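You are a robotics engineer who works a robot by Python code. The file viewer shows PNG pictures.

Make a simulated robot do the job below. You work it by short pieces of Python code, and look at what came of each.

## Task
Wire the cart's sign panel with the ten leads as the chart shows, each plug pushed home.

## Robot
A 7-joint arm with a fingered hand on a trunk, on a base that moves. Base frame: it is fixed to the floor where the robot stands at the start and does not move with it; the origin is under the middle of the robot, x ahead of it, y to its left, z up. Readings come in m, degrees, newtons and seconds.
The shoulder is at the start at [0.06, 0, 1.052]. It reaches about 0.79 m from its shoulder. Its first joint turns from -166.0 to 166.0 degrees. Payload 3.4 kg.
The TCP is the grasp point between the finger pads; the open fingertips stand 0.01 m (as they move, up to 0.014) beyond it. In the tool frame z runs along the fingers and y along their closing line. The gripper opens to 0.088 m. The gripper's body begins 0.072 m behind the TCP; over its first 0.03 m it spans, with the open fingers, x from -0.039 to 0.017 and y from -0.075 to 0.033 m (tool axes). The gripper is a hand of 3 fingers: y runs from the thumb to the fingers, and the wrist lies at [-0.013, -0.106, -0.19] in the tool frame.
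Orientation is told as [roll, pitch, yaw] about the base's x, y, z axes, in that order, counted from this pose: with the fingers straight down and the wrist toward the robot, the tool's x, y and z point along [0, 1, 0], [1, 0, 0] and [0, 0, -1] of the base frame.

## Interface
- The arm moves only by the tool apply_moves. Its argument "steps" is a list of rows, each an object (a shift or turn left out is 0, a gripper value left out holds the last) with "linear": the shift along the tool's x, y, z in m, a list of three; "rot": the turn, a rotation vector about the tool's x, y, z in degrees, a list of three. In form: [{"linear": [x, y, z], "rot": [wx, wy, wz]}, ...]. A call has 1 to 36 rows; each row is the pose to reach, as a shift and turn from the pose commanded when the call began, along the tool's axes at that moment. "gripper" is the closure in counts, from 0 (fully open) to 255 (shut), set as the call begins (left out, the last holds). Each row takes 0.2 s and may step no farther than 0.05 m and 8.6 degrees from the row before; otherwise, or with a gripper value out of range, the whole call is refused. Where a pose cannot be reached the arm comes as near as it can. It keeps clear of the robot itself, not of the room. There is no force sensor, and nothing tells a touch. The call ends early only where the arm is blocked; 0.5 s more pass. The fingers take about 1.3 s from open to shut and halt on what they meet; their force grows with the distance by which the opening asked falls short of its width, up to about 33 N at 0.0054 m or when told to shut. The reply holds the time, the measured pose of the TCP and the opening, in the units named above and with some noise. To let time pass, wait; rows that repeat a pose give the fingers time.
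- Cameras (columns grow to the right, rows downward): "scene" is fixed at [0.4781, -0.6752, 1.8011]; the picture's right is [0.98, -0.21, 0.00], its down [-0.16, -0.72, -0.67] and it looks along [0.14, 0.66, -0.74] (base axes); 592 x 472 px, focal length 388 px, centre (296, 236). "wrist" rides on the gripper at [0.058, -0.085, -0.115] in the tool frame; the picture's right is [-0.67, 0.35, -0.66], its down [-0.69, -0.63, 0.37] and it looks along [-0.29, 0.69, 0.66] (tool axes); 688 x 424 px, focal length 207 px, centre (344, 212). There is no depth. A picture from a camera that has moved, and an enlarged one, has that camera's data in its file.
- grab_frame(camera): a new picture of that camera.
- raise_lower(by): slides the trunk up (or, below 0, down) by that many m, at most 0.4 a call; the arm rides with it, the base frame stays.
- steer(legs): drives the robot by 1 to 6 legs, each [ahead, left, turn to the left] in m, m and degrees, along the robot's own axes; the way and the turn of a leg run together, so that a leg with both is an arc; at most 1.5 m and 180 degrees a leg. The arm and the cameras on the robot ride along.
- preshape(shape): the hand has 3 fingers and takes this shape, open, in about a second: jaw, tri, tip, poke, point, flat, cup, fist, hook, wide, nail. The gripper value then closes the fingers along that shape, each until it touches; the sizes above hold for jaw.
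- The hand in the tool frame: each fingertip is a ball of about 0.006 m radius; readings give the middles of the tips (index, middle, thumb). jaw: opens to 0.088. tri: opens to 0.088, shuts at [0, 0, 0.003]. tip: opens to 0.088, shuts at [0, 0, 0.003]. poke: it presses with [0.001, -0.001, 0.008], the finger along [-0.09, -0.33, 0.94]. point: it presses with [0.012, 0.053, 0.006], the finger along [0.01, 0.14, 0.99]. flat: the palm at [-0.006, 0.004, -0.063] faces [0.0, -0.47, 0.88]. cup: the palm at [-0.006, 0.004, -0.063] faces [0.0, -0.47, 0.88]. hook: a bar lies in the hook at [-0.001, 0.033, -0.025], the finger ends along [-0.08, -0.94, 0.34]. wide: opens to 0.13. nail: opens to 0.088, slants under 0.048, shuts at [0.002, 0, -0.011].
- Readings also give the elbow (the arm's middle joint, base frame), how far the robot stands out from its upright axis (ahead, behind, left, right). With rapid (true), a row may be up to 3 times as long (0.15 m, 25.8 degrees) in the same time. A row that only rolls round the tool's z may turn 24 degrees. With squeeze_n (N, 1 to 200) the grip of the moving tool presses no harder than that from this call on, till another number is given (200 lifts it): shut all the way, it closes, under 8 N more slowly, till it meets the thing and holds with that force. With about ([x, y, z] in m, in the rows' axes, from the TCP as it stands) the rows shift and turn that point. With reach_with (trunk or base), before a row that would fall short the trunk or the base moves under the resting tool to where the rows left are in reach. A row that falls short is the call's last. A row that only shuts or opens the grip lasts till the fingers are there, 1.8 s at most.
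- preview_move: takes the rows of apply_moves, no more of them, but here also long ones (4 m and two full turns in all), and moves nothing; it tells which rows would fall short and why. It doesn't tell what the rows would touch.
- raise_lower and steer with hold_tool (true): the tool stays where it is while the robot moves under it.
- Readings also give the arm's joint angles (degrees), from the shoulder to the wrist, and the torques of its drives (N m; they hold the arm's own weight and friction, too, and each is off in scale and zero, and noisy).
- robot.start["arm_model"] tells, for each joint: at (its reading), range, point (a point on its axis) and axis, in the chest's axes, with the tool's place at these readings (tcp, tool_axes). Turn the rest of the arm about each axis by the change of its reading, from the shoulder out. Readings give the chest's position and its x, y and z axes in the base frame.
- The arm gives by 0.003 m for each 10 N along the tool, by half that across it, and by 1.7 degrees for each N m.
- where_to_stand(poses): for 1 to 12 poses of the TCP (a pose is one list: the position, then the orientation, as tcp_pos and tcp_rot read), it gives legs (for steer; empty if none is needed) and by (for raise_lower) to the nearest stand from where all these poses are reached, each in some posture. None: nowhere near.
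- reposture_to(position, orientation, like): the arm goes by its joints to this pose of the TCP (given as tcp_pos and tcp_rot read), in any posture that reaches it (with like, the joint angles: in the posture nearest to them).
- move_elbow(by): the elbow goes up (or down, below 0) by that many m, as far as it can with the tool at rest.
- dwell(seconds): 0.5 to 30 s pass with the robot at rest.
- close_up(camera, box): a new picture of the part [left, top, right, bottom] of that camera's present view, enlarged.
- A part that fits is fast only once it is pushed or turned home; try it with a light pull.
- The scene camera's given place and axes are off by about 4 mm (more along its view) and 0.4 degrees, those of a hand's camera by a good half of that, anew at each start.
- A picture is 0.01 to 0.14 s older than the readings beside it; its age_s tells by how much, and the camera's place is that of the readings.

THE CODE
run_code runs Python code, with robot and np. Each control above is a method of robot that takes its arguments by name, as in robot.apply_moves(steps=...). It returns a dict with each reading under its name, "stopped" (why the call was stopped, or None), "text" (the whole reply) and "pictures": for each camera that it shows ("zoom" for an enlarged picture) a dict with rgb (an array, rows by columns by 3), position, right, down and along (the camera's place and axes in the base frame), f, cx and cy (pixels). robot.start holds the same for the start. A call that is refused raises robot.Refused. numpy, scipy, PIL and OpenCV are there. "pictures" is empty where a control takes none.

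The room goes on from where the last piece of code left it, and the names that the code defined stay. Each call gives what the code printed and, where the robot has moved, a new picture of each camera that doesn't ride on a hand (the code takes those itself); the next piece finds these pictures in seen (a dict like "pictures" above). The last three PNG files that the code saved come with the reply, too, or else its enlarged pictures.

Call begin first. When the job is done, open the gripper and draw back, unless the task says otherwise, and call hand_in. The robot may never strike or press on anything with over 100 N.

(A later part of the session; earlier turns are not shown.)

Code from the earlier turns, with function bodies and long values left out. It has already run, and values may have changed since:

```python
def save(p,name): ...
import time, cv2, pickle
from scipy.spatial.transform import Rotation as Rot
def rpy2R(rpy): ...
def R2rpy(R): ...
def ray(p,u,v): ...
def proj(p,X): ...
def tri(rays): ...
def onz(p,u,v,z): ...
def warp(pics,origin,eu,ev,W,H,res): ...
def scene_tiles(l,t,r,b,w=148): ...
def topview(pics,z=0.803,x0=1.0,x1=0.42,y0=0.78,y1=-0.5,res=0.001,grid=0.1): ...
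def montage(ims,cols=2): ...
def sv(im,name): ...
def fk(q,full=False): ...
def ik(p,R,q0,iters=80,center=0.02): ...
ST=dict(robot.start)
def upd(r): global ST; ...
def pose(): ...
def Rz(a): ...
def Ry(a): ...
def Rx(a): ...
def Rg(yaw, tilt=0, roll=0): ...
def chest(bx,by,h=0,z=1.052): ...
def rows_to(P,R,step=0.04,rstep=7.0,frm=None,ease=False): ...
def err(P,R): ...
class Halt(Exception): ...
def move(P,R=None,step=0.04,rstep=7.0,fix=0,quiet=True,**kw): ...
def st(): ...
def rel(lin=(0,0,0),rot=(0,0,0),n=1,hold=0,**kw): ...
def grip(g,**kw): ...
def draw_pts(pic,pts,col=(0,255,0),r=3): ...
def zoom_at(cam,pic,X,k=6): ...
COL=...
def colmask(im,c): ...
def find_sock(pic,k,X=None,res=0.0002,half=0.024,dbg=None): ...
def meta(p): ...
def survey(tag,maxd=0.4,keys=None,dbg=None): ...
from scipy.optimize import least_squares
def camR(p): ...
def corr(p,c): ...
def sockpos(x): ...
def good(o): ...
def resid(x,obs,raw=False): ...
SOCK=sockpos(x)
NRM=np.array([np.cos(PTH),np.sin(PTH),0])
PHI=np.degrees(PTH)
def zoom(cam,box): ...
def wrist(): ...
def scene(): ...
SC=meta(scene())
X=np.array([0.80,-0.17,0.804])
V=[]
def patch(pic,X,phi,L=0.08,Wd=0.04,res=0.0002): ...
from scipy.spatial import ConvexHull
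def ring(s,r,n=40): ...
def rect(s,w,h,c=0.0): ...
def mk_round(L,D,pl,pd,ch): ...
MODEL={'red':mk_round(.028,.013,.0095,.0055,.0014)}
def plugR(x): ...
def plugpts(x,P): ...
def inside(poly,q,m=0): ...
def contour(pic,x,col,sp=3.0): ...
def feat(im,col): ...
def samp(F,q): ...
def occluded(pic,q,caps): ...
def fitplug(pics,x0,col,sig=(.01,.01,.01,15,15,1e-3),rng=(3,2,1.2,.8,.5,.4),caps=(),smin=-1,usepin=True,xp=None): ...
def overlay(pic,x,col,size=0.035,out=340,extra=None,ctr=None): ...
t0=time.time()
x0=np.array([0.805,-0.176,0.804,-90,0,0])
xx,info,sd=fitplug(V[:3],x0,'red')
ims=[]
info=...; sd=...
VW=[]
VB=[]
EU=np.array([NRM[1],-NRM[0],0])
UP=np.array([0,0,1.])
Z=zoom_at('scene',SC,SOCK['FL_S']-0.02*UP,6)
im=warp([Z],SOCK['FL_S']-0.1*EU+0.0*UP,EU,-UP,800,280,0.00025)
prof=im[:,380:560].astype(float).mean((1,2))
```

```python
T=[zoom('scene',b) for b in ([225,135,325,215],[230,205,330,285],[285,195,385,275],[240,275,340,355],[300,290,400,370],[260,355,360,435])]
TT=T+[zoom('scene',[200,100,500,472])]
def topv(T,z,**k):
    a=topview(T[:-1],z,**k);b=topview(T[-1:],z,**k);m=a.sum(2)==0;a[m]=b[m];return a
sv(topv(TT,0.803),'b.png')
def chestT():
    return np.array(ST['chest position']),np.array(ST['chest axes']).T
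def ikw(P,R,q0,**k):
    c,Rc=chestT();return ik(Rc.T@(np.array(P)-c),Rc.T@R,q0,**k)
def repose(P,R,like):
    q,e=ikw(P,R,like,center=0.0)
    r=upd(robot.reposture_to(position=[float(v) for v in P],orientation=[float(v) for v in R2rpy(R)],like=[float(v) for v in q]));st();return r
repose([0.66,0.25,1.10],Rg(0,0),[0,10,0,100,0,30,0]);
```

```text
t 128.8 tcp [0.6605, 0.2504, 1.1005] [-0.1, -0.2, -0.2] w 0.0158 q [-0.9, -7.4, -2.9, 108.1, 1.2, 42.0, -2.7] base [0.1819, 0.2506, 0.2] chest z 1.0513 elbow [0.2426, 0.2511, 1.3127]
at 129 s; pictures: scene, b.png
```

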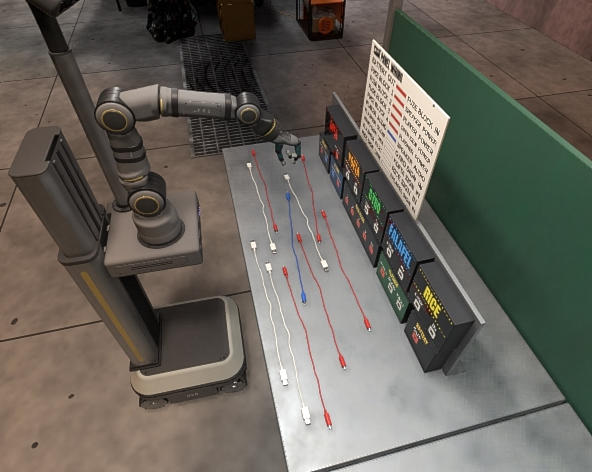

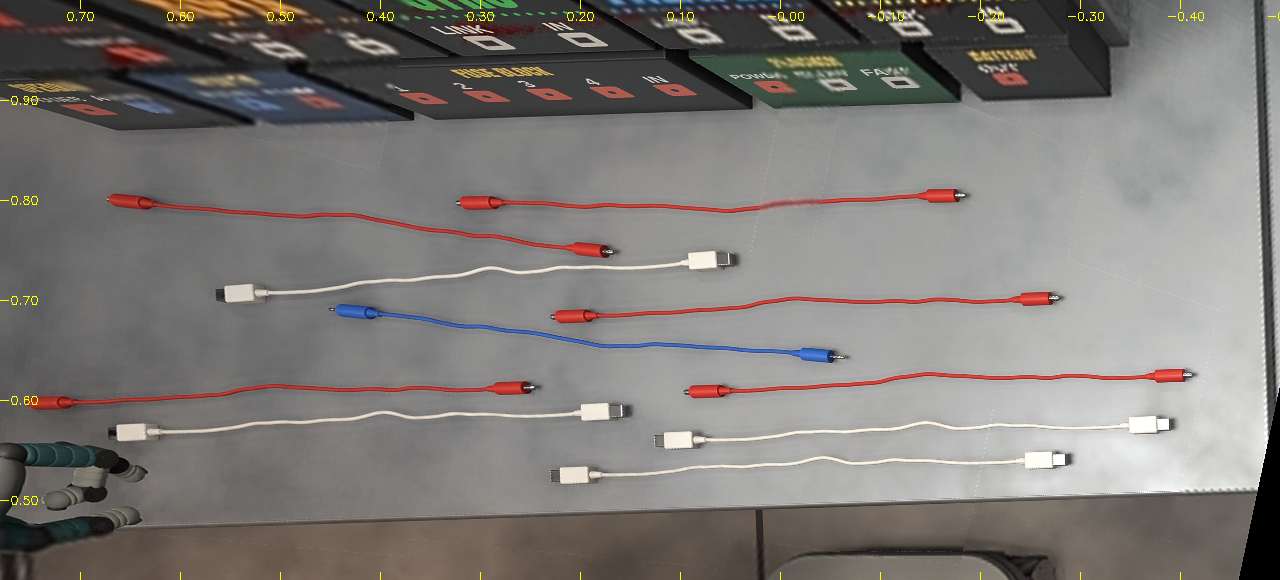

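```python
TZ=0.7965
def axis(x): return plugR(x)[:,0]
def tips():
    p,R=pose();return np.array([p+R@np.array(f) for f in ST['fingertips']])
def caps_now():
    p,R=pose();f=np.array(ST['fingertips']);T=lambda v:p+R@np.array(v)
    return [(T(f[2]),T(f[2]+[0,-.016,-.006]),.0085),(T(f[2]+[0,-.016,-.006]),T(f[2]+[-.002,-.022,-.04]),.011)]
def gR(phi,mode,tilt=35): return Rg(phi-90,-tilt) if mode=='rev' else Rg(phi+90,tilt)
def tcp_for(pinch,R): return np.array(pinch)-R@np.array([0,0,.003])
def look(x0,col,k=4,zs=.002,**kw):
    W=wrist();Z=zoom_at('wrist',W,plugpts(np.array(x0,float),np.array([[-.012,0,0]]))[0],k)
    x,info,sd=fitplug([Z],x0,col,sig=(.02,.02,zs,20,3,3 if col=='white' else 1e-3),rng=(6,4,3,2,1.2,.8,.5,.4),**kw)
    return x,info,sd,Z
grip(175)
x0=np.array([0.7975,0.313,TZ+.0065,90,0,0]);R=gR(90,'rev')
pin=x0[:3]-0.018*axis(x0)
move(pin+[0,-0.02,0.10],R);move(pin+[0,-0.02,0.035],R,quiet=False)
xb,info,sd,Z=look(x0,'red');print(xb,info,sd)
sv(np.hstack([overlay(Z,xb,'red',out=424),wrist()['rgb']]),'a.png')
```

```text
at [0.7977, 0.2745, 0.838] [35.1, 0.1, 0.1] q [22.6, 51.7, 14.4, 86.4, 69.8, 28.6, -64.1] err [-0.0002  0.0005  0.    ] [-0.0999 -0.1001 -0.0999]
[ 0.7993  0.3166  0.8013 89.6952 -2.0919  0.    ] [(187, 277)] [0.0003 0.0002 0.0005 0.6687 1.172  0.001 ]
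at 132 s; pictures: scene, a.png
```

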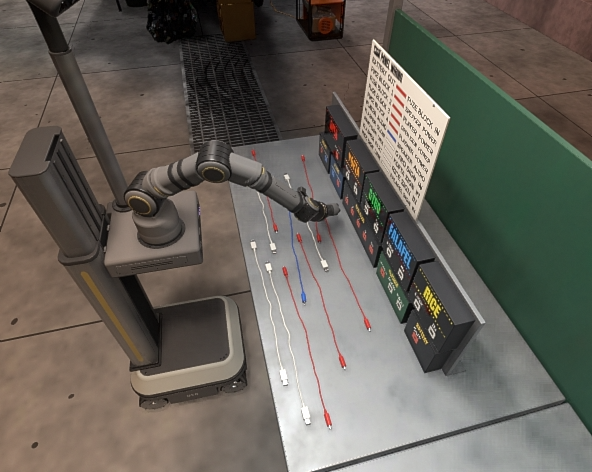

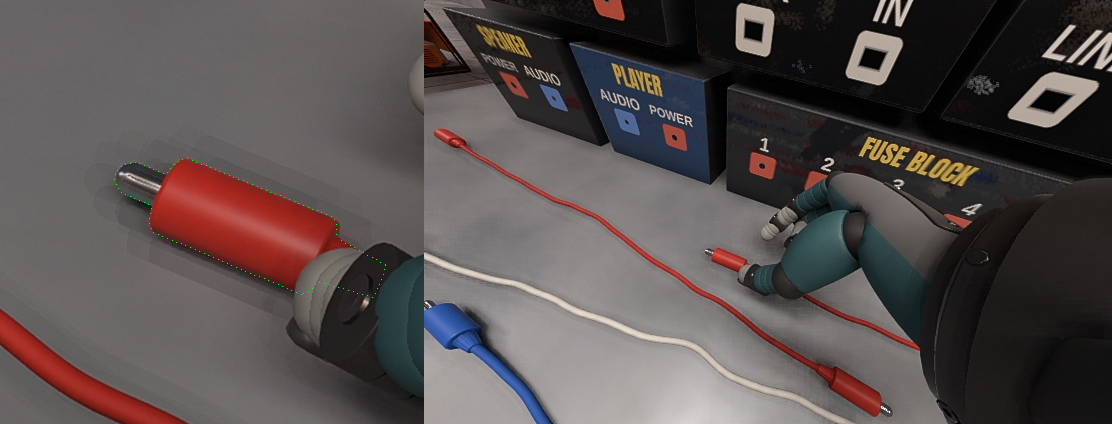

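```python
xb[4]=0;pin=xb[:3]-0.018*axis(xb);R=gR(xb[3],'rev')
P=tcp_for([pin[0],pin[1],0.825],R);move(P,R,fix=1)
P=tcp_for([pin[0],pin[1],0.810],R);move(P,R,step=0.005)
def rep(): print(ST['tcp_pos'],ST['tcp_rot'],tips()[[0,2],2].round(4),ST['joint torques'])
rep()
for i in range(5):
    rel(pose()[1].T@np.array([0,0,-0.002]),n=1,hold=1);rep()
p,R_=pose();W=wrist()
Z1=zoom_at('wrist',W,p,4);Z2=zoom_at('scene',SC,p,6)
sv(montage([Z1['rgb'],Z2['rgb']]),'a.png')
```

```text
[0.7992, 0.2957, 0.8136] [35.0, 0.1, -0.5] [0.8106 0.8108] [0.14, -12.67, 1.82, -4.07, 0.16, 0.26, 0.08]
[0.7988, 0.2976, 0.8119] [35.0, 0.1, -0.5] [0.8089 0.8091] [0.62, -11.96, 2.04, -4.34, 0.25, 0.2, 0.02]
[0.8001, 0.2971, 0.8101] [35.0, 0.1, -0.5] [0.8071 0.8073] [0.12, -11.5, 1.64, -4.2, 0.09, 0.28, 0.06]
[0.801, 0.2971, 0.8094] [35.1, 0.0, -0.5] [0.8064 0.8089] [0.42, -9.95, 1.03, -2.39, -0.1, -0.27, -0.1]
[0.8011, 0.2971, 0.8093] [35.1, -0.1, -0.5] [0.8063 0.8087] [0.02, -7.89, 0.21, -1.31, -0.44, -0.67, -0.16]
[0.7982, 0.297, 0.8107] [35.2, -0.1, -0.6] [0.8079 0.8083] [-0.69, -5.56, -1.11, 0.17, -0.87, -0.95, -0.3]
at 139 s; pictures: scene, a.png
```

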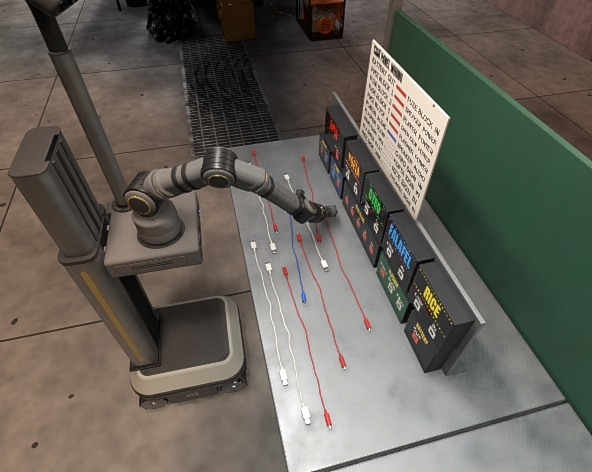

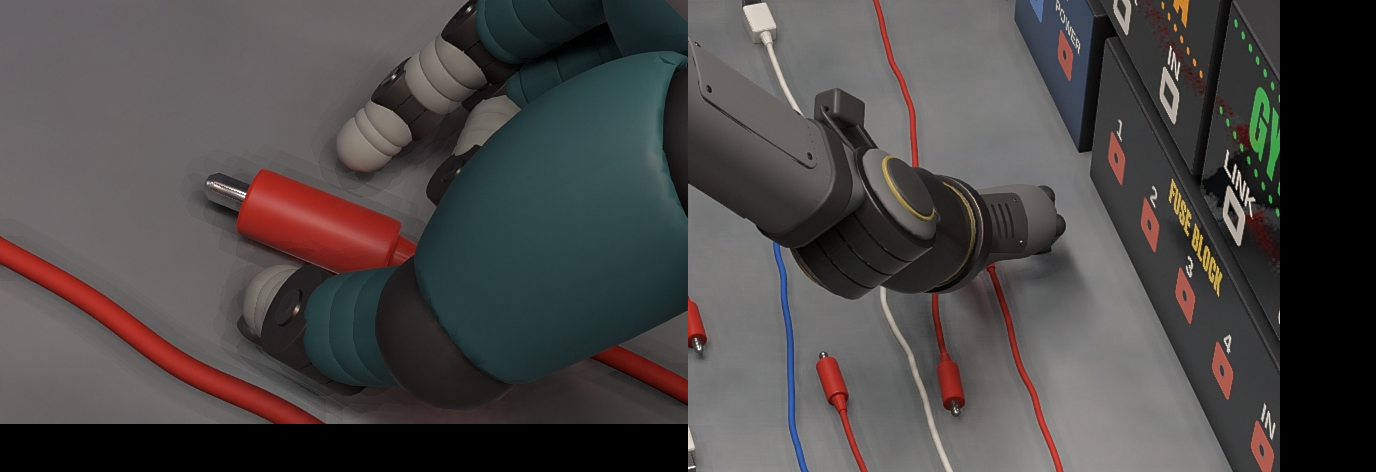

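```python
TZ=0.7995
rel(pose()[1].T@np.array([0,0,0.005]),n=2,hold=1);rep()
grip(255,squeeze_n=15);rep();print(ST['gripper_width'],ST['fingertips'])
p,R_=pose();W=wrist();Z1=zoom_at('wrist',W,p,5)
rel(pose()[1].T@np.array([0,0,0.04]),n=5);rep();print(ST['gripper_width'],ST['fingertips'])
p,R_=pose();W=wrist();Z2=zoom_at('wrist',W,p,5)
sv(montage([Z1['rgb'],Z2['rgb']]),'a.png')
```

```text
[0.7979, 0.2971, 0.8106] [35.0, 0.1, -0.5] [0.8081 0.8098] [0.15, -11.19, 1.73, -2.74, 0.1, 0.02, -0.04]
[0.7978, 0.2971, 0.8104] [35.0, 0.1, -0.5] [0.8094 0.8097] [-0.18, -11.55, 1.45, -3.23, -0.02, 0.17, 0.03]
0.0123 [[0.0016, 0.0091, 0.0023], [-0.0063, -0.0028, -0.0476], [0.001, -0.0116, 0.0016]]
[0.7982, 0.2979, 0.8483] [35.0, 0.1, -0.5] [0.8469 0.8477] [-0.2, -12.65, 1.29, -4.2, 0.18, 0.21, 0.1]
0.0147 [[0.0012, 0.0098, 0.0025], [-0.0066, -0.0027, -0.0494], [0.0001, -0.0114, 0.0008]]
at 143 s; pictures: scene, a.png
```

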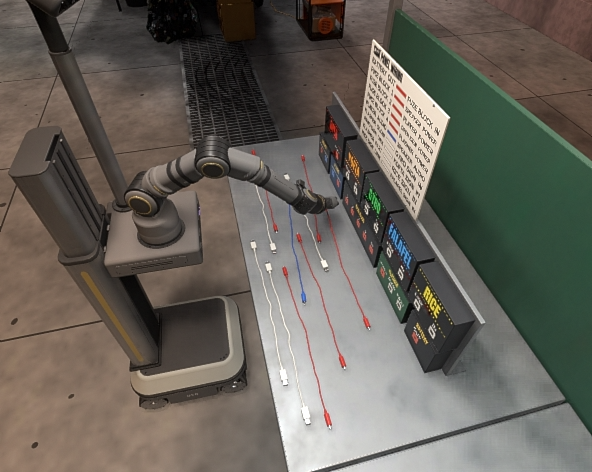

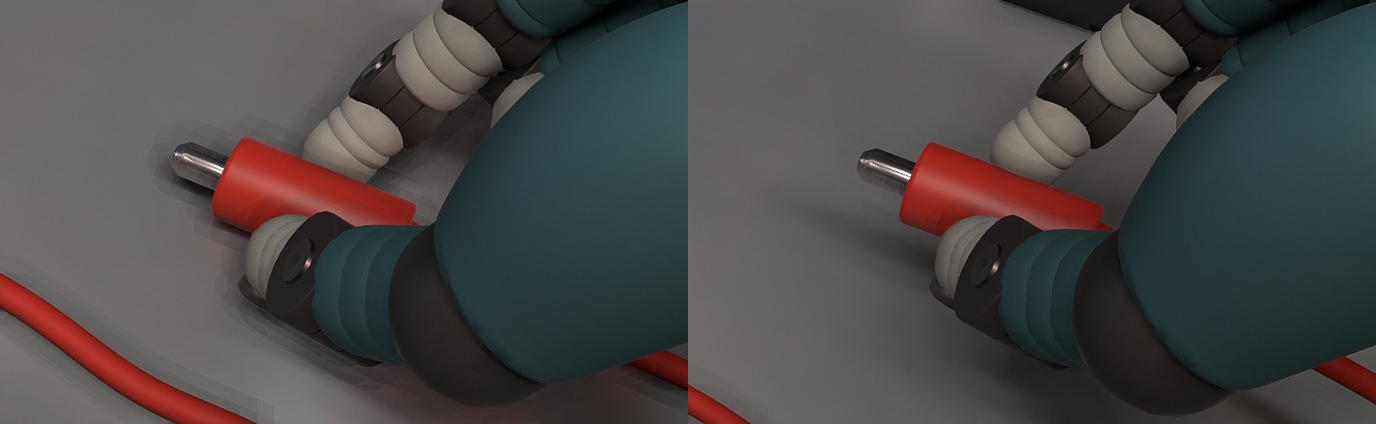

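```python
def plug_in_tool(x):
    p,R=pose();return R.T@(x[:3]-p),R.T@plugR(x)
def plug_from_tool(h):
    p,R=pose();Rp=R@h[1];a=Rp[:,0];phi=np.degrees(np.arctan2(a[1],a[0]));th=np.degrees(np.arcsin(a[2]))
    M=(Rz(phi)@Ry(-th)).T@Rp;return np.r_[p+R@h[0],phi,th,np.degrees(np.arctan2(M[2,1],M[1,1]))]
x0=xb.copy();x0[:3]=pose()[0]+0.02*axis(xb)+[0,0,-0.005]
x1,info,sd=fitplug([Z2],x0,'red',sig=(.01,.01,.004,10,5,1e-3),rng=(5,3,2,1.2,.8,.5,.4),caps=caps_now());print(x1,info,sd)
HP=plug_in_tool(x1);print(HP[0])
ims=[overlay(Z2,x1,'red')]
k='F_IN'
move([0.80,0.2,0.86],gR(45,'rev'),step=.02,rstep=5)
move(SOCK[k]-0.07*NRM+[0,0,0.004],gR(PHI,'rev'),step=.02,rstep=5,quiet=False)
print(ST['gripper_width'],ST['fingertips'])
x0=plug_from_tool(HP);W=wrist();Zw=zoom_at('wrist',W,x0[:3],5);Zs=zoom_at('scene',SC,x0[:3],6)
x1,info,sd=fitplug([Zw],x0,'red',sig=(.005,.005,.004,10,5,1e-3),rng=(5,3,2,1.2,.8,.5,.4),caps=caps_now());print(x1,info,sd,plug_in_tool(x1)[0])
ims+=[overlay(Zw,x1,'red'),overlay(Zs,x1,'red')]
sv(montage(ims,3),'a.png');sv(montage([W['rgb'],Zs['rgb']]),'b.png')
```

```text
[ 0.7998  0.3166  0.8413 90.0299 -2.5017  0.    ] [(135, 204)] [0.0004 0.0001 0.0005 0.6646 0.8999 0.001 ]
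[0.0113 0.0014 0.0165]
at [0.8212, 0.0683, 0.8499] [35.3, -0.2, -88.2] q [-18.2, 57.9, -39.7, 86.1, 150.4, -11.8, -48.0] err [ 0.0001 -0.      0.0015] [0.1902 0.3063 0.1184]
0.01 [[0.0004, 0.0089, 0.0031], [-0.0066, -0.0027, -0.0494], [0.001, -0.0093, 0.0025]]
[ 0.8406  0.068   0.8417  0.6344  1.5837 -0.303 ] [(145, 171)] [0.0003 0.0005 0.0008 0.7628 1.0238 0.001 ] [0.0111 0.0008 0.0178]
at 148 s; pictures: scene, a.png, b.png
```

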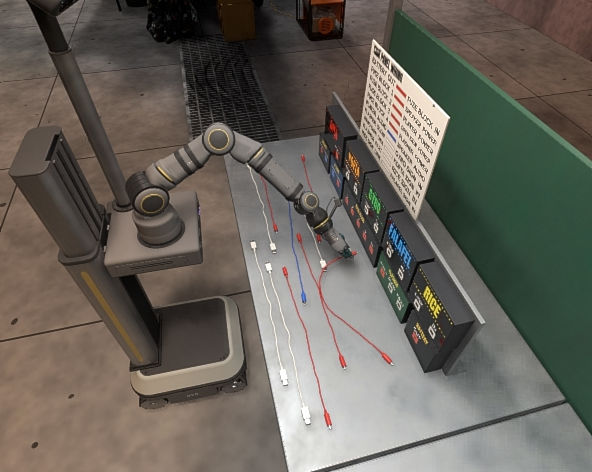

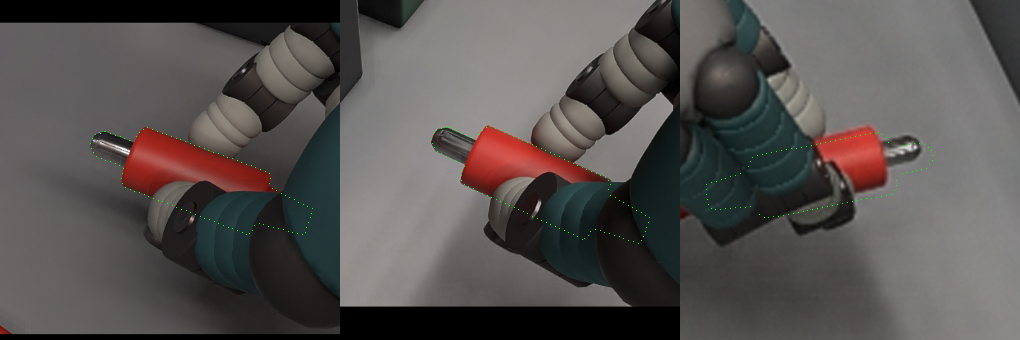

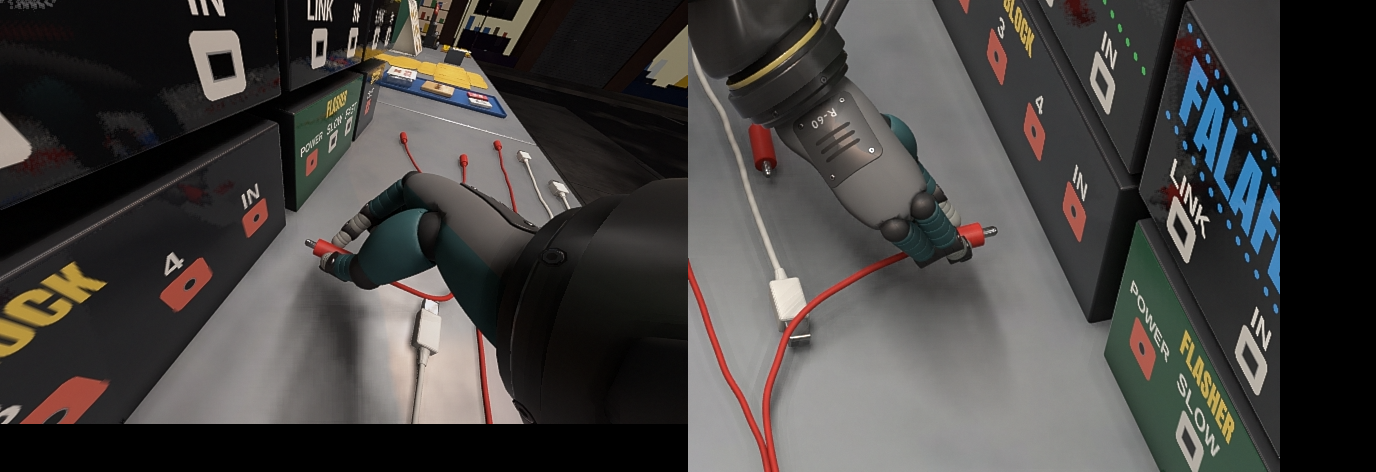

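```python
FW,FH=.0259,.0239
def frame_pts(k,n=9):
    t=np.linspace(-1,1,n);c=SOCK[k];P=[];T=[]
    for sg in(-1,1):
        P+= [c+sg*FW/2*EU+a*(FH/2-.004)*UP for a in t];T+=[sg*EU]*n
        P+= [c+sg*FH/2*UP+a*(FW/2-.004)*EU for a in t];T+=[sg*UP]*n
    return np.array(P),np.array(T)
def shift(p,c,piv):
    q=dict(p);Rr=Rot.from_rotvec(c[3:]).as_matrix()
    q['position']=piv+Rr@(p['position']-piv)+c[:3]
    for a in('right','down','along'): q[a]=Rr@p[a]
    return q
def locfix(pics,c0=None,verbose=False,excl=None):
    c=np.zeros(6) if c0 is None else c0.copy();piv=pics[0]['position']
    Gs=[{cl:cv2.GaussianBlur(colmask(p['rgb'],cl),(0,0),.6) for cl in('red','blue','white')} for p in pics]
    for rr in (3.5,2,1,.6):
        data=[]
        for p0,G in zip(pics,Gs):
            p=shift(p0,c,piv);h,w=p['rgb'].shape[:2]
            for k in SOCK:
                d=SOCK[k]-p['position'];z=d@p['along']
                if z<.02 or np.linalg.norm(d)>.33: continue
                P,T=frame_pts(k);q=proj(p,P);ok=(q[:,0]>6)&(q[:,0]<w-6)&(q[:,1]>6)&(q[:,1]<h-6)
                if ok.sum()<4: continue
                P,T,q=P[ok],T[ok],q[ok];tg=proj(p,P+np.cross(T,NRM)*1e-4)-q;tg/=np.linalg.norm(tg,axis=1)[:,None];n=np.c_[tg[:,1],-tg[:,0]]
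                no=proj(p,P+T*1e-4)-q;n*=np.sign((n*no).sum(1))[:,None]
                ppm=p['f']/np.linalg.norm(d)/1000*np.linalg.norm(d)/z;Rr=max(1.5,rr*ppm);s=np.arange(-Rr,Rr+.01,.25);Q=q[:,None]+n[:,None]*s[None,:,None];F=G[COL[k]]
                g=samp(F,Q-n[:,None]*.8)-samp(F,Q+n[:,None]*.8);b=(g*np.exp(-.5*(s/Rr/1.2)**2)).argmax(1);gm=g[np.arange(len(b)),b]
                wn=np.maximum(g-.5*gm[:,None],0)*(abs(s[None]-s[b][:,None])<=3);sb=(wn*s).sum(1)/(wn.sum(1)+1e-9)
                wt=np.clip((gm-6)/8,0,1)*(b>0)*(b<len(s)-1)
                if (wt>.5).mean()<.4: continue
                data.append((p0,k,P,q+n*sb[:,None],n,wt,ppm))
        if not data: return c,piv,{}
        def res(y):
            o=[]
            for p0,k,P,q,n,wt,ppm in data:
                e=((proj(shift(p0,y,piv),P)-q)*n).sum(1)/ppm;cc=max(rr*.3,.3/ppm)
                o.append(wt*np.sign(e)*np.sqrt(np.log1p((e/cc)**2))*cc/max(.4,.8/ppm))
            return np.concatenate(o+[y[:3]/.002,y[3:]/.003])
        c=least_squares(res,c,x_scale=.001,max_nfev=10).x
    info={}
    for p0,k,P,q,n,wt,ppm in data:
        e=((proj(shift(p0,c,piv),P)-q)*n).sum(1)/ppm;info[k]=info.get(k,0)+int(((wt>.5)&(abs(e)<max(.25,.4/ppm))).sum())
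    return c,piv,info
def samepose(p,ref):
    q=dict(p)
    for a in('position','right','down','along'): q[a]=ref[a]
    return q
def measure(k,col,x0,rng=(3,2,1.2,.8,.5,.4),usescene=True,sig=(.004,.004,.004,6,6,4),c0=None):
    W=wrist();Zw=samepose(zoom_at('wrist',W,x0[:3]+0.004*axis(x0),5),W);pics=[W,Zw]
    u,v=proj(Zw,SOCK[k])
    if not(60<u<628 and 60<v<364): pics.append(samepose(zoom_at('wrist',W,SOCK[k],3),W))
    c,piv,li=locfix(pics,c0);Zc=shift(Zw,c,piv);Zs=zoom_at('scene',SC,x0[:3],6)
    x0=x0.copy();x0[:3]=shift(dict(W,position=x0[:3]),c,piv)['position']
    sig=list(sig)
    if col!='white': sig[5]=1e-3
    x,info,sd=fitplug([Zc,Zs] if usescene else [Zc],x0,col,sig=sig,rng=rng,caps=caps_now())
    xr=x.copy();xr[:3]=x[:3]-(shift(dict(W,position=x[:3]),c,piv)['position']-x[:3])
    return dict(x=x,xr=xr,info=info,sd=sd,c=c,li=li,Zw=Zc,Zs=Zs,W=W)
def relk(x,k,col):
    tip=x[:3]+MODEL[col]['pl']*axis(x);d=(tip-SOCK[k])*1000
    return np.array([d@NRM,-d@EU,d[2],x[3]-PHI,x[4],x[5]])
x0=x1.copy();x0[:3]+=(W['position']-x0[:3])*.025
m=measure('F_IN','red',x0);print(m['x'],m['info'],m['sd'],m['c']*1000,m['li']);print(relk(m['x'],k,'red'))
sv(montage([overlay(m['Zw'],m['x'],'red',.025,450),overlay(m['Zs'],m['x'],'red',.025,450)]),'a.png')
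```

```text
[ 0.8385  0.069   0.8432  0.3374  1.0448 -0.303 ] [(137, 160), (27, 110)] [0.0001 0.0001 0.0002 0.6191 0.8674 0.001 ] [-1.6082 -0.6895 -1.0864 -0.0695 -1.6668  3.4325] {'F3': 14, 'F4': 22, 'F_IN': 47, 'FL_P': 31, 'FL_S': 30, 'GY_L': 4, 'GY_I': 18, 'FA_L': 24, 'FA_I': 28}
[-43.2566  -0.1177  -3.9897  -1.5816   1.0448  -0.303 ]
at 149 s; pictures: a.png
```

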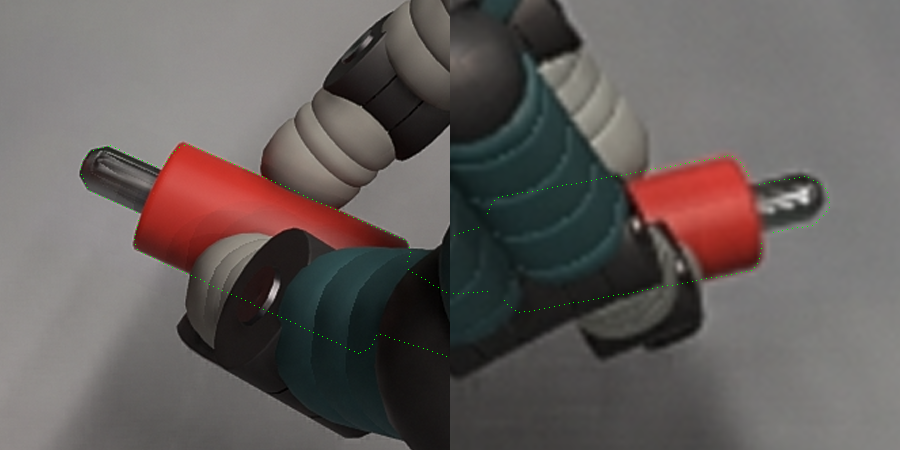

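```python
def fitplug(pics,x0,col,sig=(.01,.01,.01,15,15,1e-3),rng=(3,2,1.2,.8,.5,.4),caps=(),smin=None,usepin=True,xp=None,bsig=.1):
    n_=len(pics);x=np.r_[np.array(x0,float),np.zeros(n_)];xp=x.copy() if xp is None else np.r_[xp,np.zeros(n_)];sig=np.r_[np.array(sig,float),np.full(n_,bsig)]
    smin=smin or [-1]*n_
    Fs=[(cv2.GaussianBlur(feat(p['rgb'],col),(0,0),.8) if col!='white' else None,cv2.GaussianBlur(p['rgb'].astype(np.float32),(0,0),.9)) for p in pics]
    for rr in rng:
        data=[]
        for p,(F,G),sm in zip(pics,Fs,smin):
            ppm=p['f']/((x[:3]-p['position'])@p['along'])/1000
            P,q,n,j=contour(p,x,col,max(1.0,ppm*.4));h,w=G.shape[:2]
            ok=(q[:,0]>3)&(q[:,0]<w-3)&(q[:,1]>3)&(q[:,1]<h-3)&(P[:,0]>sm)
            if ppm>3.2: ok&=~occluded(p,q,caps)
            if not usepin or (rr>1.3 and col!='white'): ok&=j!=1
            P,q,n,j=P[ok],q[ok],n[ok],j[ok]
            if len(P)==0: data.append((p,P,q,n,np.zeros(0),ppm));continue
            Rr=max(2.5,rr*ppm);s=np.arange(-Rr,Rr+.01,.5);Q=q[:,None]+n[:,None]*s[None,:,None];dd=n[:,None]*1.0
            Gi,Go=samp(G,Q-dd),samp(G,Q+dd)
            g=np.linalg.norm(Go-Gi,axis=2)/(np.linalg.norm(samp(G,Q),axis=2)+60)*2.2
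            if col!='white':
                gf=samp(F,Q-dd)-samp(F,Q+dd);g=np.where((j==1)[:,None],g*.6,gf)
            else:
                sgn=(Gi.sum(2)>Go.sum(2));g=np.where((j==1)[:,None],g*1.2,g*np.where(sgn,2.0,.7))
            gs=np.minimum(g,.6)*np.exp(-.5*(s/Rr/1.0)**2)[None]+1e-3*g
            b=gs.argmax(1);ar=np.arange(len(b));gm=g[ar,b]
            wn=np.maximum(g-0.5*gm[:,None],0)*(abs(s[None]-s[b][:,None])<=2.5);sb=(wn*s).sum(1)/(wn.sum(1)+1e-9)
            wt=np.clip((gm-.05)/.2,0,1)*(b>0)*(b<len(s)-1)
            data.append((p,P,q+n*sb[:,None],n,wt,ppm))
        def errs(y): return [((proj(p,plugpts(y,P))-q)*n).sum(1)/ppm+y[6+i] if len(P) else np.zeros(0) for i,(p,P,q,n,wt,ppm) in enumerate(data)]
        def res(y,sc):
            o=[]
            for e,(p,P,q,n,wt,ppm) in zip(errs(y),data):
                c=max(sc,.6/ppm);o.append(wt*np.sign(e)*np.sqrt(np.log1p((e/c)**2))*c/max(.3,.9/ppm))
            return np.concatenate(o+[(y-xp)/sig])
        s_=least_squares(res,x,args=(rr*.3,),x_scale=[.001]*3+[3]*3+[.3]*n_,max_nfev=15);x=s_.x
    info=[(int(((d[4]>.3)&(abs(e)<max(.2,.7/d[5]))).sum()),len(e),round(float(x[6+i]),2)) for i,(e,d) in enumerate(zip(errs(x),data))]
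    sd=np.sqrt(np.diag(np.linalg.inv(s_.jac.T@s_.jac)))[:6]
    return x[:6],info,sd
def measure(k,col,x0,rng=(3,2,1.2,.8,.5,.4),usescene=True,sig=(.004,.004,.004,6,6,4),c0=None,usepin=True):
    W=wrist();Zw=samepose(zoom_at('wrist',W,x0[:3]+0.004*axis(x0),5),W);pics=[W,Zw]
    u,v=proj(Zw,SOCK[k])
    if not(60<u<628 and 60<v<364): pics.append(samepose(zoom_at('wrist',W,SOCK[k],3),W))
    c,piv,li=locfix(pics,c0);Zc=shift(Zw,c,piv);Zs=zoom_at('scene',SC,x0[:3],6)
    x0=x0.copy();x0[:3]=shift(dict(W,position=x0[:3]),c,piv)['position']
    sig=list(sig)
    if col!='white': sig[5]=1e-3
    x,info,sd=fitplug([Zc,Zs] if usescene else [Zc],x0,col,sig=sig,rng=rng,caps=caps_now(),smin=[-.024,-.012] if usescene else [-.024],usepin=usepin)
    xr=x.copy();xr[:3]=x[:3]-(shift(dict(W,position=x[:3]),c,piv)['position']-x[:3])
    return dict(x=x,xr=xr,info=info,sd=sd,c=c,li=li,Zw=Zc,Zs=Zs,W=W)
def show(m,k,col,size=.025,out=300): return [overlay(m[z],m['x'],col,size,out,extra=SOCK[k],ctr=m['x'][:3]) for z in('Zw','Zs')]
def report(m,k,col): print('rel',relk(m['x'],k,col).round(1),m['info'],'loc',(m['c'][:3]*1000).round(1),sum(m['li'].values()),'inhand',(plug_in_tool(m['xr'])[0]*1000).round(1),'tq',ST['joint torques'][:4])
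def goto_rel(m,k,col,gap,gain=1.0,ang=1.0,step=.004,off=(0,0),**kw):
    # moves the hand so that the plug's tip is 'gap' m in front of the socket, square to the panel
    x=m['x'];p,R=pose();tip=x[:3]+MODEL[col]['pl']*axis(x);tipr=tip+(m['xr'][:3]-x[:3])
    if col=='white': w=Rot.from_matrix(Rz(PHI)@plugR(x).T).as_rotvec()
    else: w=np.cross(axis(x),NRM)
    dR=Rot.from_rotvec(w*ang).as_matrix()
    d=SOCK[k]-gap*NRM-off[0]*EU+off[1]*UP-tip;dn=(d@NRM)*NRM;d=dn+(d-dn)*gain
    P=tipr+d+dR@(p-tipr)
    upd(robot.apply_moves(steps=rows_to(P,dR@R,step,2.0),**kw))
m=measure(k,'red',m['xr']);report(m,k,'red');ims=[]
for gap in (.022,.012,.006,.003):
    HP=plug_in_tool(m['xr']);goto_rel(m,k,'red',gap)
    m=measure(k,'red',plug_from_tool(HP),c0=m['c']);report(m,k,'red');ims+=show(m,k,'red')
sv(montage(ims,4),'a.png')
```

```text
rel [-43.1   0.1  -3.7  -0.5   1.9  -0.3] [(134, 141, -0.1), (68, 87, -0.22)] loc [-1.6 -0.7 -1.1] 218 inhand [11.9 -0.8 15.2] tq [-0.4, -11.26, -4.25, -3.96]
rel [-22.4  -0.5   0.8   0.9   1.6  -0.1] [(130, 143, -0.12), (57, 90, -0.17)] loc [-1.  -0.  -0.1] 258 inhand [10.7 -1.4 16.3] tq [0.73, -12.32, -2.67, -4.66]
rel [-11.9   0.8  -1.5   1.4  -0.5  -0.1] [(128, 137, -0.07), (0, 88, -0.0)] loc [-1.3 -0.4  0.1] 258 inhand [ 9.  -0.4 17. ] tq [0.35, -13.05, -2.37, -4.92]
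rel [-5.9 -0.7 -0.6  0.2 -0.  -0.1] [(0, 123, 0.0), (9, 88, 0.01)] loc [-1.1  0.1 -0.8] 248 inhand [10.8 -0.1 17.5] tq [0.03, -13.92, -2.28, -4.71]
rel [-0.8  2.4 -0.9 -3.2 -1.7 -0.1] [(3, 122, -0.01), (9, 87, 0.01)] loc [-1.7  1.  -0.8] 246 inhand [11.8 -0.6 18.1] tq [0.57, -13.06, -2.04, -5.15]
at 156 s; pictures: scene, a.png
```

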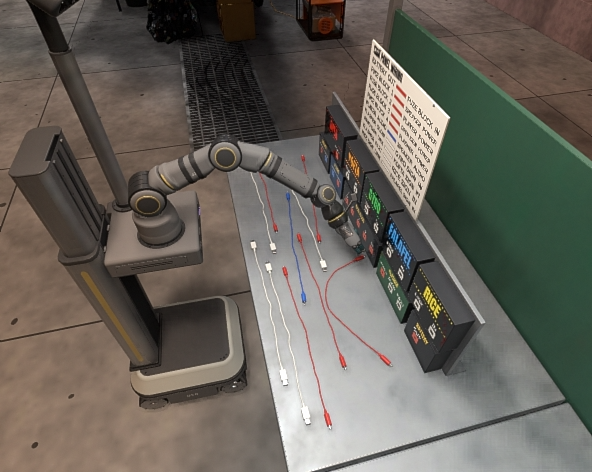

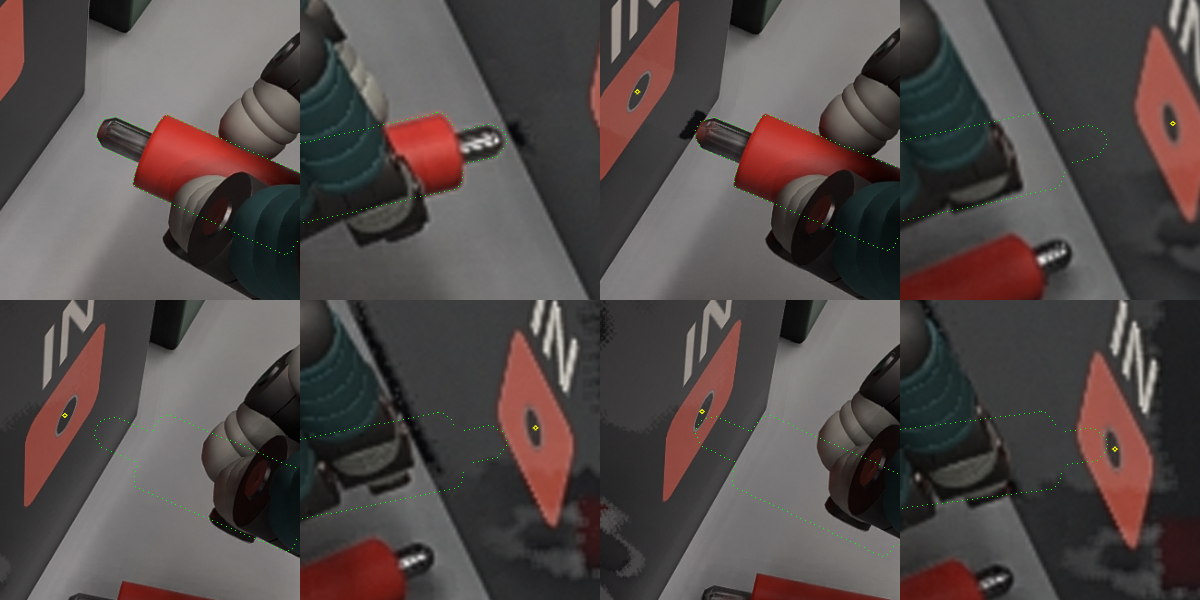

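```python
p,R=pose();move(p-0.045*NRM,R,step=.015);grip(175)
W=wrist();Zs=zoom_at('scene',SC,[0.85,0.06,0.806],4)
sv(montage([W['rgb'],Zs['rgb']]),'a.png');st()
```

```text
t 160.9 tcp [0.8176, 0.0694, 0.8559] [32.1, -0.2, -89.9] w 0.0259 q [-10.0, 52.4, -27.2, 84.3, 134.6, -21.5, -41.4] base [0.1819, 0.2506, 0.2] chest z 1.0527 elbow [0.466, 0.2716, 1.1879]
at 161 s; pictures: scene, a.png
```

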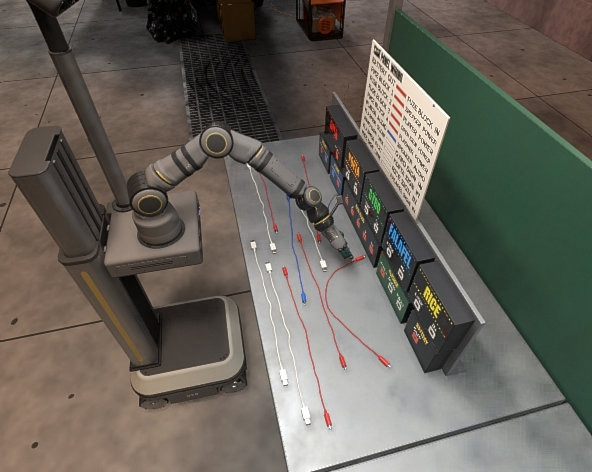

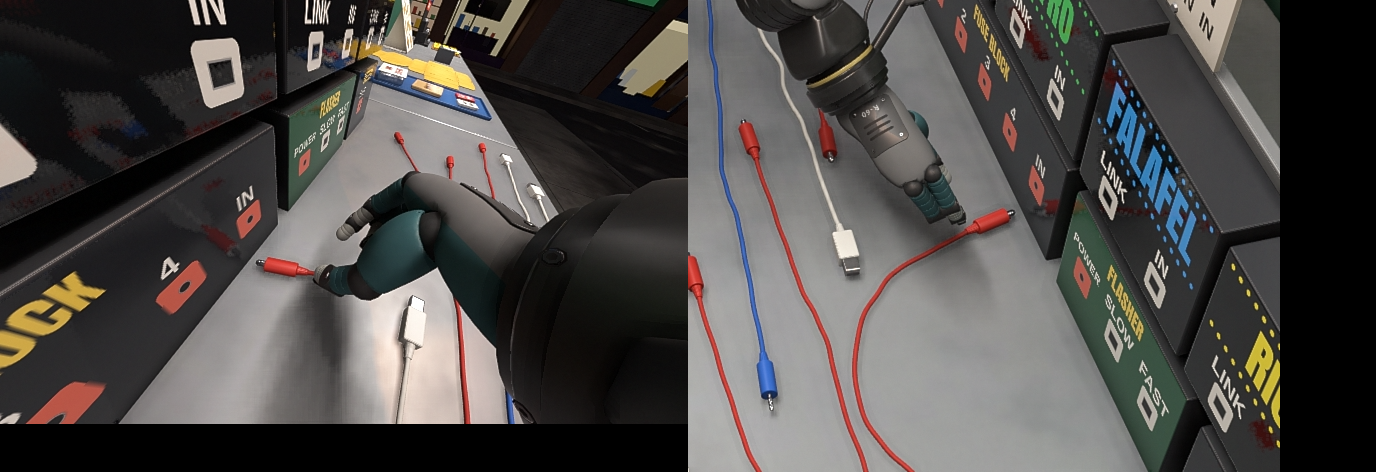

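```python
c_=onz(Zs,1005-688,215,0.806);r_=onz(Zs,975-688,227,0.806);print(c_,r_)
x0=np.r_[c_,np.degrees(np.arctan2(*(c_-r_)[[1,0]])),0,0]
m=measure(k,'red',x0,rng=(5,3,2,1.2,.8,.5,.4));print(m['x'],m['xr'],m['info'],m['c']*1000)
ims=show(m,k,'red')
def touch(P,R,dz=0.002,maxn=8,thr=1.3,verbose=False):
    # lowers the hand from P until the elbow and wrist torques show the table
    move(P+[0,0,.012],R,fix=1);move(P+[0,0,.005],R,step=.004);t0=np.array(ST['joint torques'])
    for i in range(maxn):
        p,Rc=pose();d=np.r_[(P-p)[:2]*(.5 if i<2 else 0),-dz]
        rel(Rc.T@d,n=1,hold=1);F=force(t0)
        if verbose: print('  ',ST['tcp_pos'],tips()[[0,2],2].round(4),F.round(1))
        if F[2]>3.0: return True
    return False
def force(t0):
    q=np.array(ST['joint angles']);P,Rr,pts,axs=fk(q,True);J=np.cross(axs,P-pts)
    dt=np.array(ST['joint torques'])-t0;w=1/np.array([.5,.7,.5,.4,.12,.12,.06])
    F=np.linalg.lstsq(np.vstack([J*w[:,None],np.eye(3)/10]),np.r_[-dt*w,0,0,0],rcond=None)[0]
    return chestT()[1]@F
xb=m['xr'].copy();xb[4]=0;pin=xb[:3]-0.018*axis(xb);R=gR(xb[3],'rev')
P=tcp_for([pin[0],pin[1],0.807],R)
print(touch(P,R,verbose=True))
W=wrist();ims+=[overlay(zoom_at('wrist',W,xb[:3],5),xb,'red',.03,300),overlay(zoom_at('scene',SC,xb[:3],6),m['x'],'red',.03,300)]
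sv(montage(ims,4),'a.png')
```

```text
[0.873 0.078 0.806] [0.8447 0.0709 0.806 ]
[ 0.874   0.0789  0.8038 13.7961 -1.9837 -0.    ] [ 0.8749  0.0779  0.8036 13.7961 -1.9837 -0.    ] [(165, 189, -0.08), (62, 80, -0.12)] [-1.8146  0.5546  0.1275  1.1058 -3.7671  3.6713]
   [0.8556, 0.0728, 0.8131] [0.8098 0.8113] [-1.5  1.   1.9]
   [0.8548, 0.0729, 0.8105] [0.8072 0.8088] [-1.4  0.5  1. ]
   [0.8544, 0.0732, 0.8113] [0.809  0.8106] [1.6 0.4 3.3]
True
at 170 s; pictures: scene, a.png
```

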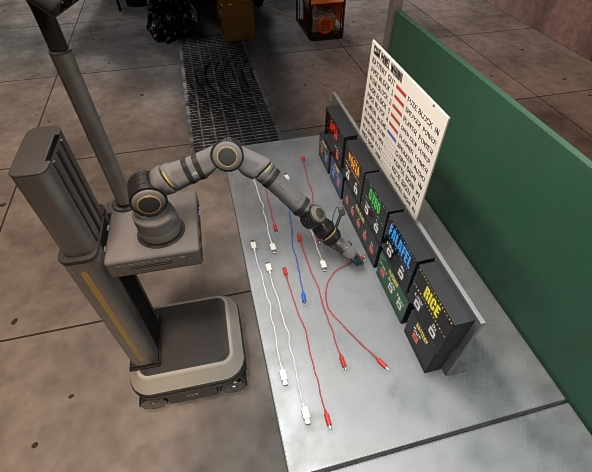

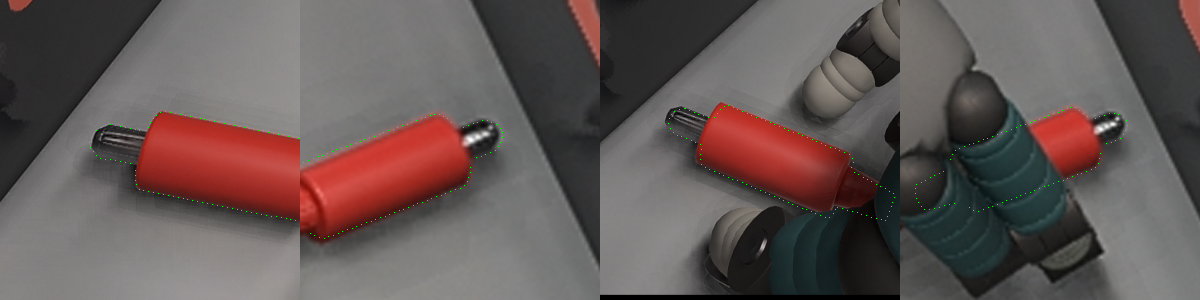

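```python
def inhand(x):
    p,R=pose();d=x[:3]-(p+R@np.array([0,0,.003]));a=axis(x).copy();a[2]=0;a/=np.linalg.norm(a)
    return (np.array([d@a,d@np.cross(UP,a),d[2]])*1000).round(1),x[3:6].round(1)
def track(m,col,k=k,rng=(3,2,1.2,.8,.5,.4)):
    return measure(k,col,m['xr'],c0=m['c'],rng=rng)
def lift(dz,n=2): rel(pose()[1].T@np.array([0,0,dz]),n=n)
lift(-0.001,1)
grip(255,squeeze_n=5);m=track(m,'red');print(ST['t'],ST['gripper_width'],ST['fingertips'],*inhand(m['xr']),m['info']);ims=show(m,k,'red')
HP=plug_in_tool(m['xr']);lift(0.012);m['xr']=plug_from_tool(HP)
for i in range(5):
    m=track(m,'red');print(ST['t'],ST['gripper_width'],ST['fingertips'][::2],*inhand(m['xr']),m['x'][2].round(4),m['info'])
    if i in(0,2,4): ims+=show(m,k,'red')
    if m['x'][2]<0.806: break
    if i<4: upd(robot.dwell(seconds=6))
sv(montage(ims,4),'a.png')
```

```text
174.1 0.0118 [[0.0007, 0.0131, 0.0036], [-0.0059, -0.0025, -0.0396], [0.0006, -0.0127, 0.0028]] [20.6  1.5 -2.2] [13.9 -2.8  0. ] [(132, 147, -0.07), (59, 80, -0.16)]
176.2 0.006 [[-0.0001, 0.009, 0.0049], [-0.0001, -0.0111, 0.0025]] [20.4  1.9 -3. ] [15.7 -2.   0.1] 0.8126 [(144, 152, -0.12), (61, 80, -0.12)]
183.2 0.0049 [[-0.0001, 0.009, 0.0049], [0.0012, -0.0121, 0.003]] [20.9  1.7 -3. ] [13.3 -0.8  0.1] 0.8126 [(142, 150, -0.11), (57, 82, -0.14)]
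189.2 0.0057 [[-0.0001, 0.009, 0.0049], [0.0012, -0.0121, 0.003]] [20.8  1.6 -2.8] [14.7 -0.4  0.1] 0.8128 [(140, 149, -0.11), (57, 80, -0.13)]
195.2 0.0057 [[-0.0001, 0.009, 0.0049], [0.0011, -0.011, 0.0029]] [20.5  1.3 -2.9] [16.3  0.1  0.1] 0.8127 [(139, 150, -0.11), (57, 81, -0.12)]
201.2 0.0044 [[-0.0001, 0.009, 0.0049], [0.0011, -0.011, 0.0029]] [21.1  1.5 -2.9] [12.8 -0.1  0.1] 0.8127 [(139, 150, -0.11), (56, 81, -0.13)]
at 201 s; pictures: scene, a.png
```

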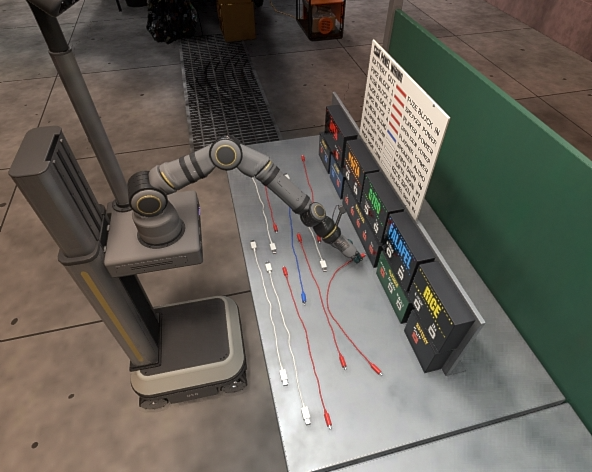

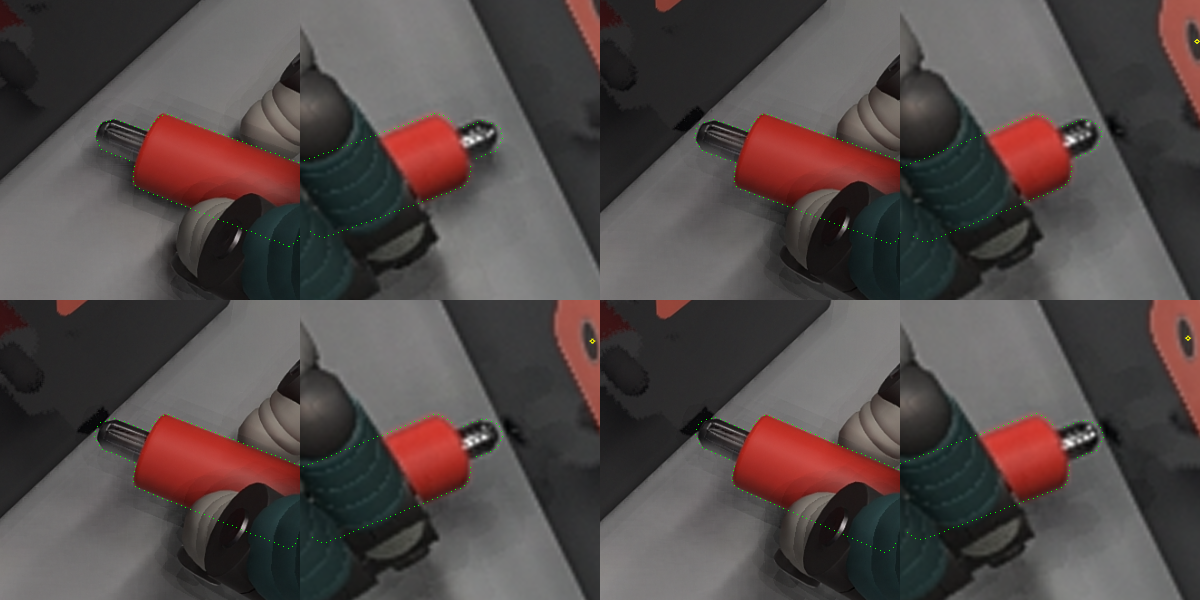

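```python
def okfit(m): return m['info'][0][0]>0.45*m['info'][0][1]
def step_to(m,k,col,gap,**kw):
    HP=plug_in_tool(m['xr']);goto_rel(m,k,col,gap,**kw)
    m2=measure(k,col,plug_from_tool(HP),c0=m['c']);report(m2,k,col)
    if not okfit(m2): sv(montage(show(m2,k,col,.04,400)),'a.png');raise Halt('fit lost')
    return m2
def report(m,k,col): print('t',ST['t'],'rel',relk(m['x'],k,col).round(1),[i[:2] for i in m['info']],'loc',sum(m['li'].values()),'inhand',inhand(m['xr'])[0])
HP=plug_in_tool(m['xr']);p,R=pose();move(p-0.025*NRM+[0,0,.01],R,step=.01)
m['xr']=plug_from_tool(HP);m['x']=m['xr'].copy();ims=[]
for gap,ang in ((.028,1),(.016,.6),(.008,0),(.003,0)):
    m=step_to(m,k,'red',gap,ang=ang,step=.008 if gap>.02 else .004);ims+=show(m,k,'red')
sv(montage(ims,4),'a.png')
```

```text
t 203.9 rel [-30.4   2.1  -1.8   3.5  -0.5  -0.1] [(136, 146), (70, 88)] loc 239 inhand [19.2  0.9 -3.2]
t 205.0 rel [-15.8  -1.3   0.8  -1.2  -0.8  -0.2] [(140, 146), (54, 88)] loc 250 inhand [19.6  1.2 -2.9]
t 207.1 rel [-7.   1.5  2.4  4.   7.2 -0.2] [(127, 153), (60, 88)] loc 254 inhand [21.4  0.3 -2.5]
t 209.0 rel [-3.6 -1.  -2.7 -0.3 -0.7 -0.2] [(139, 149), (47, 88)] loc 272 inhand [20.   0.9 -4. ]
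at 209 s; pictures: scene, a.png
```

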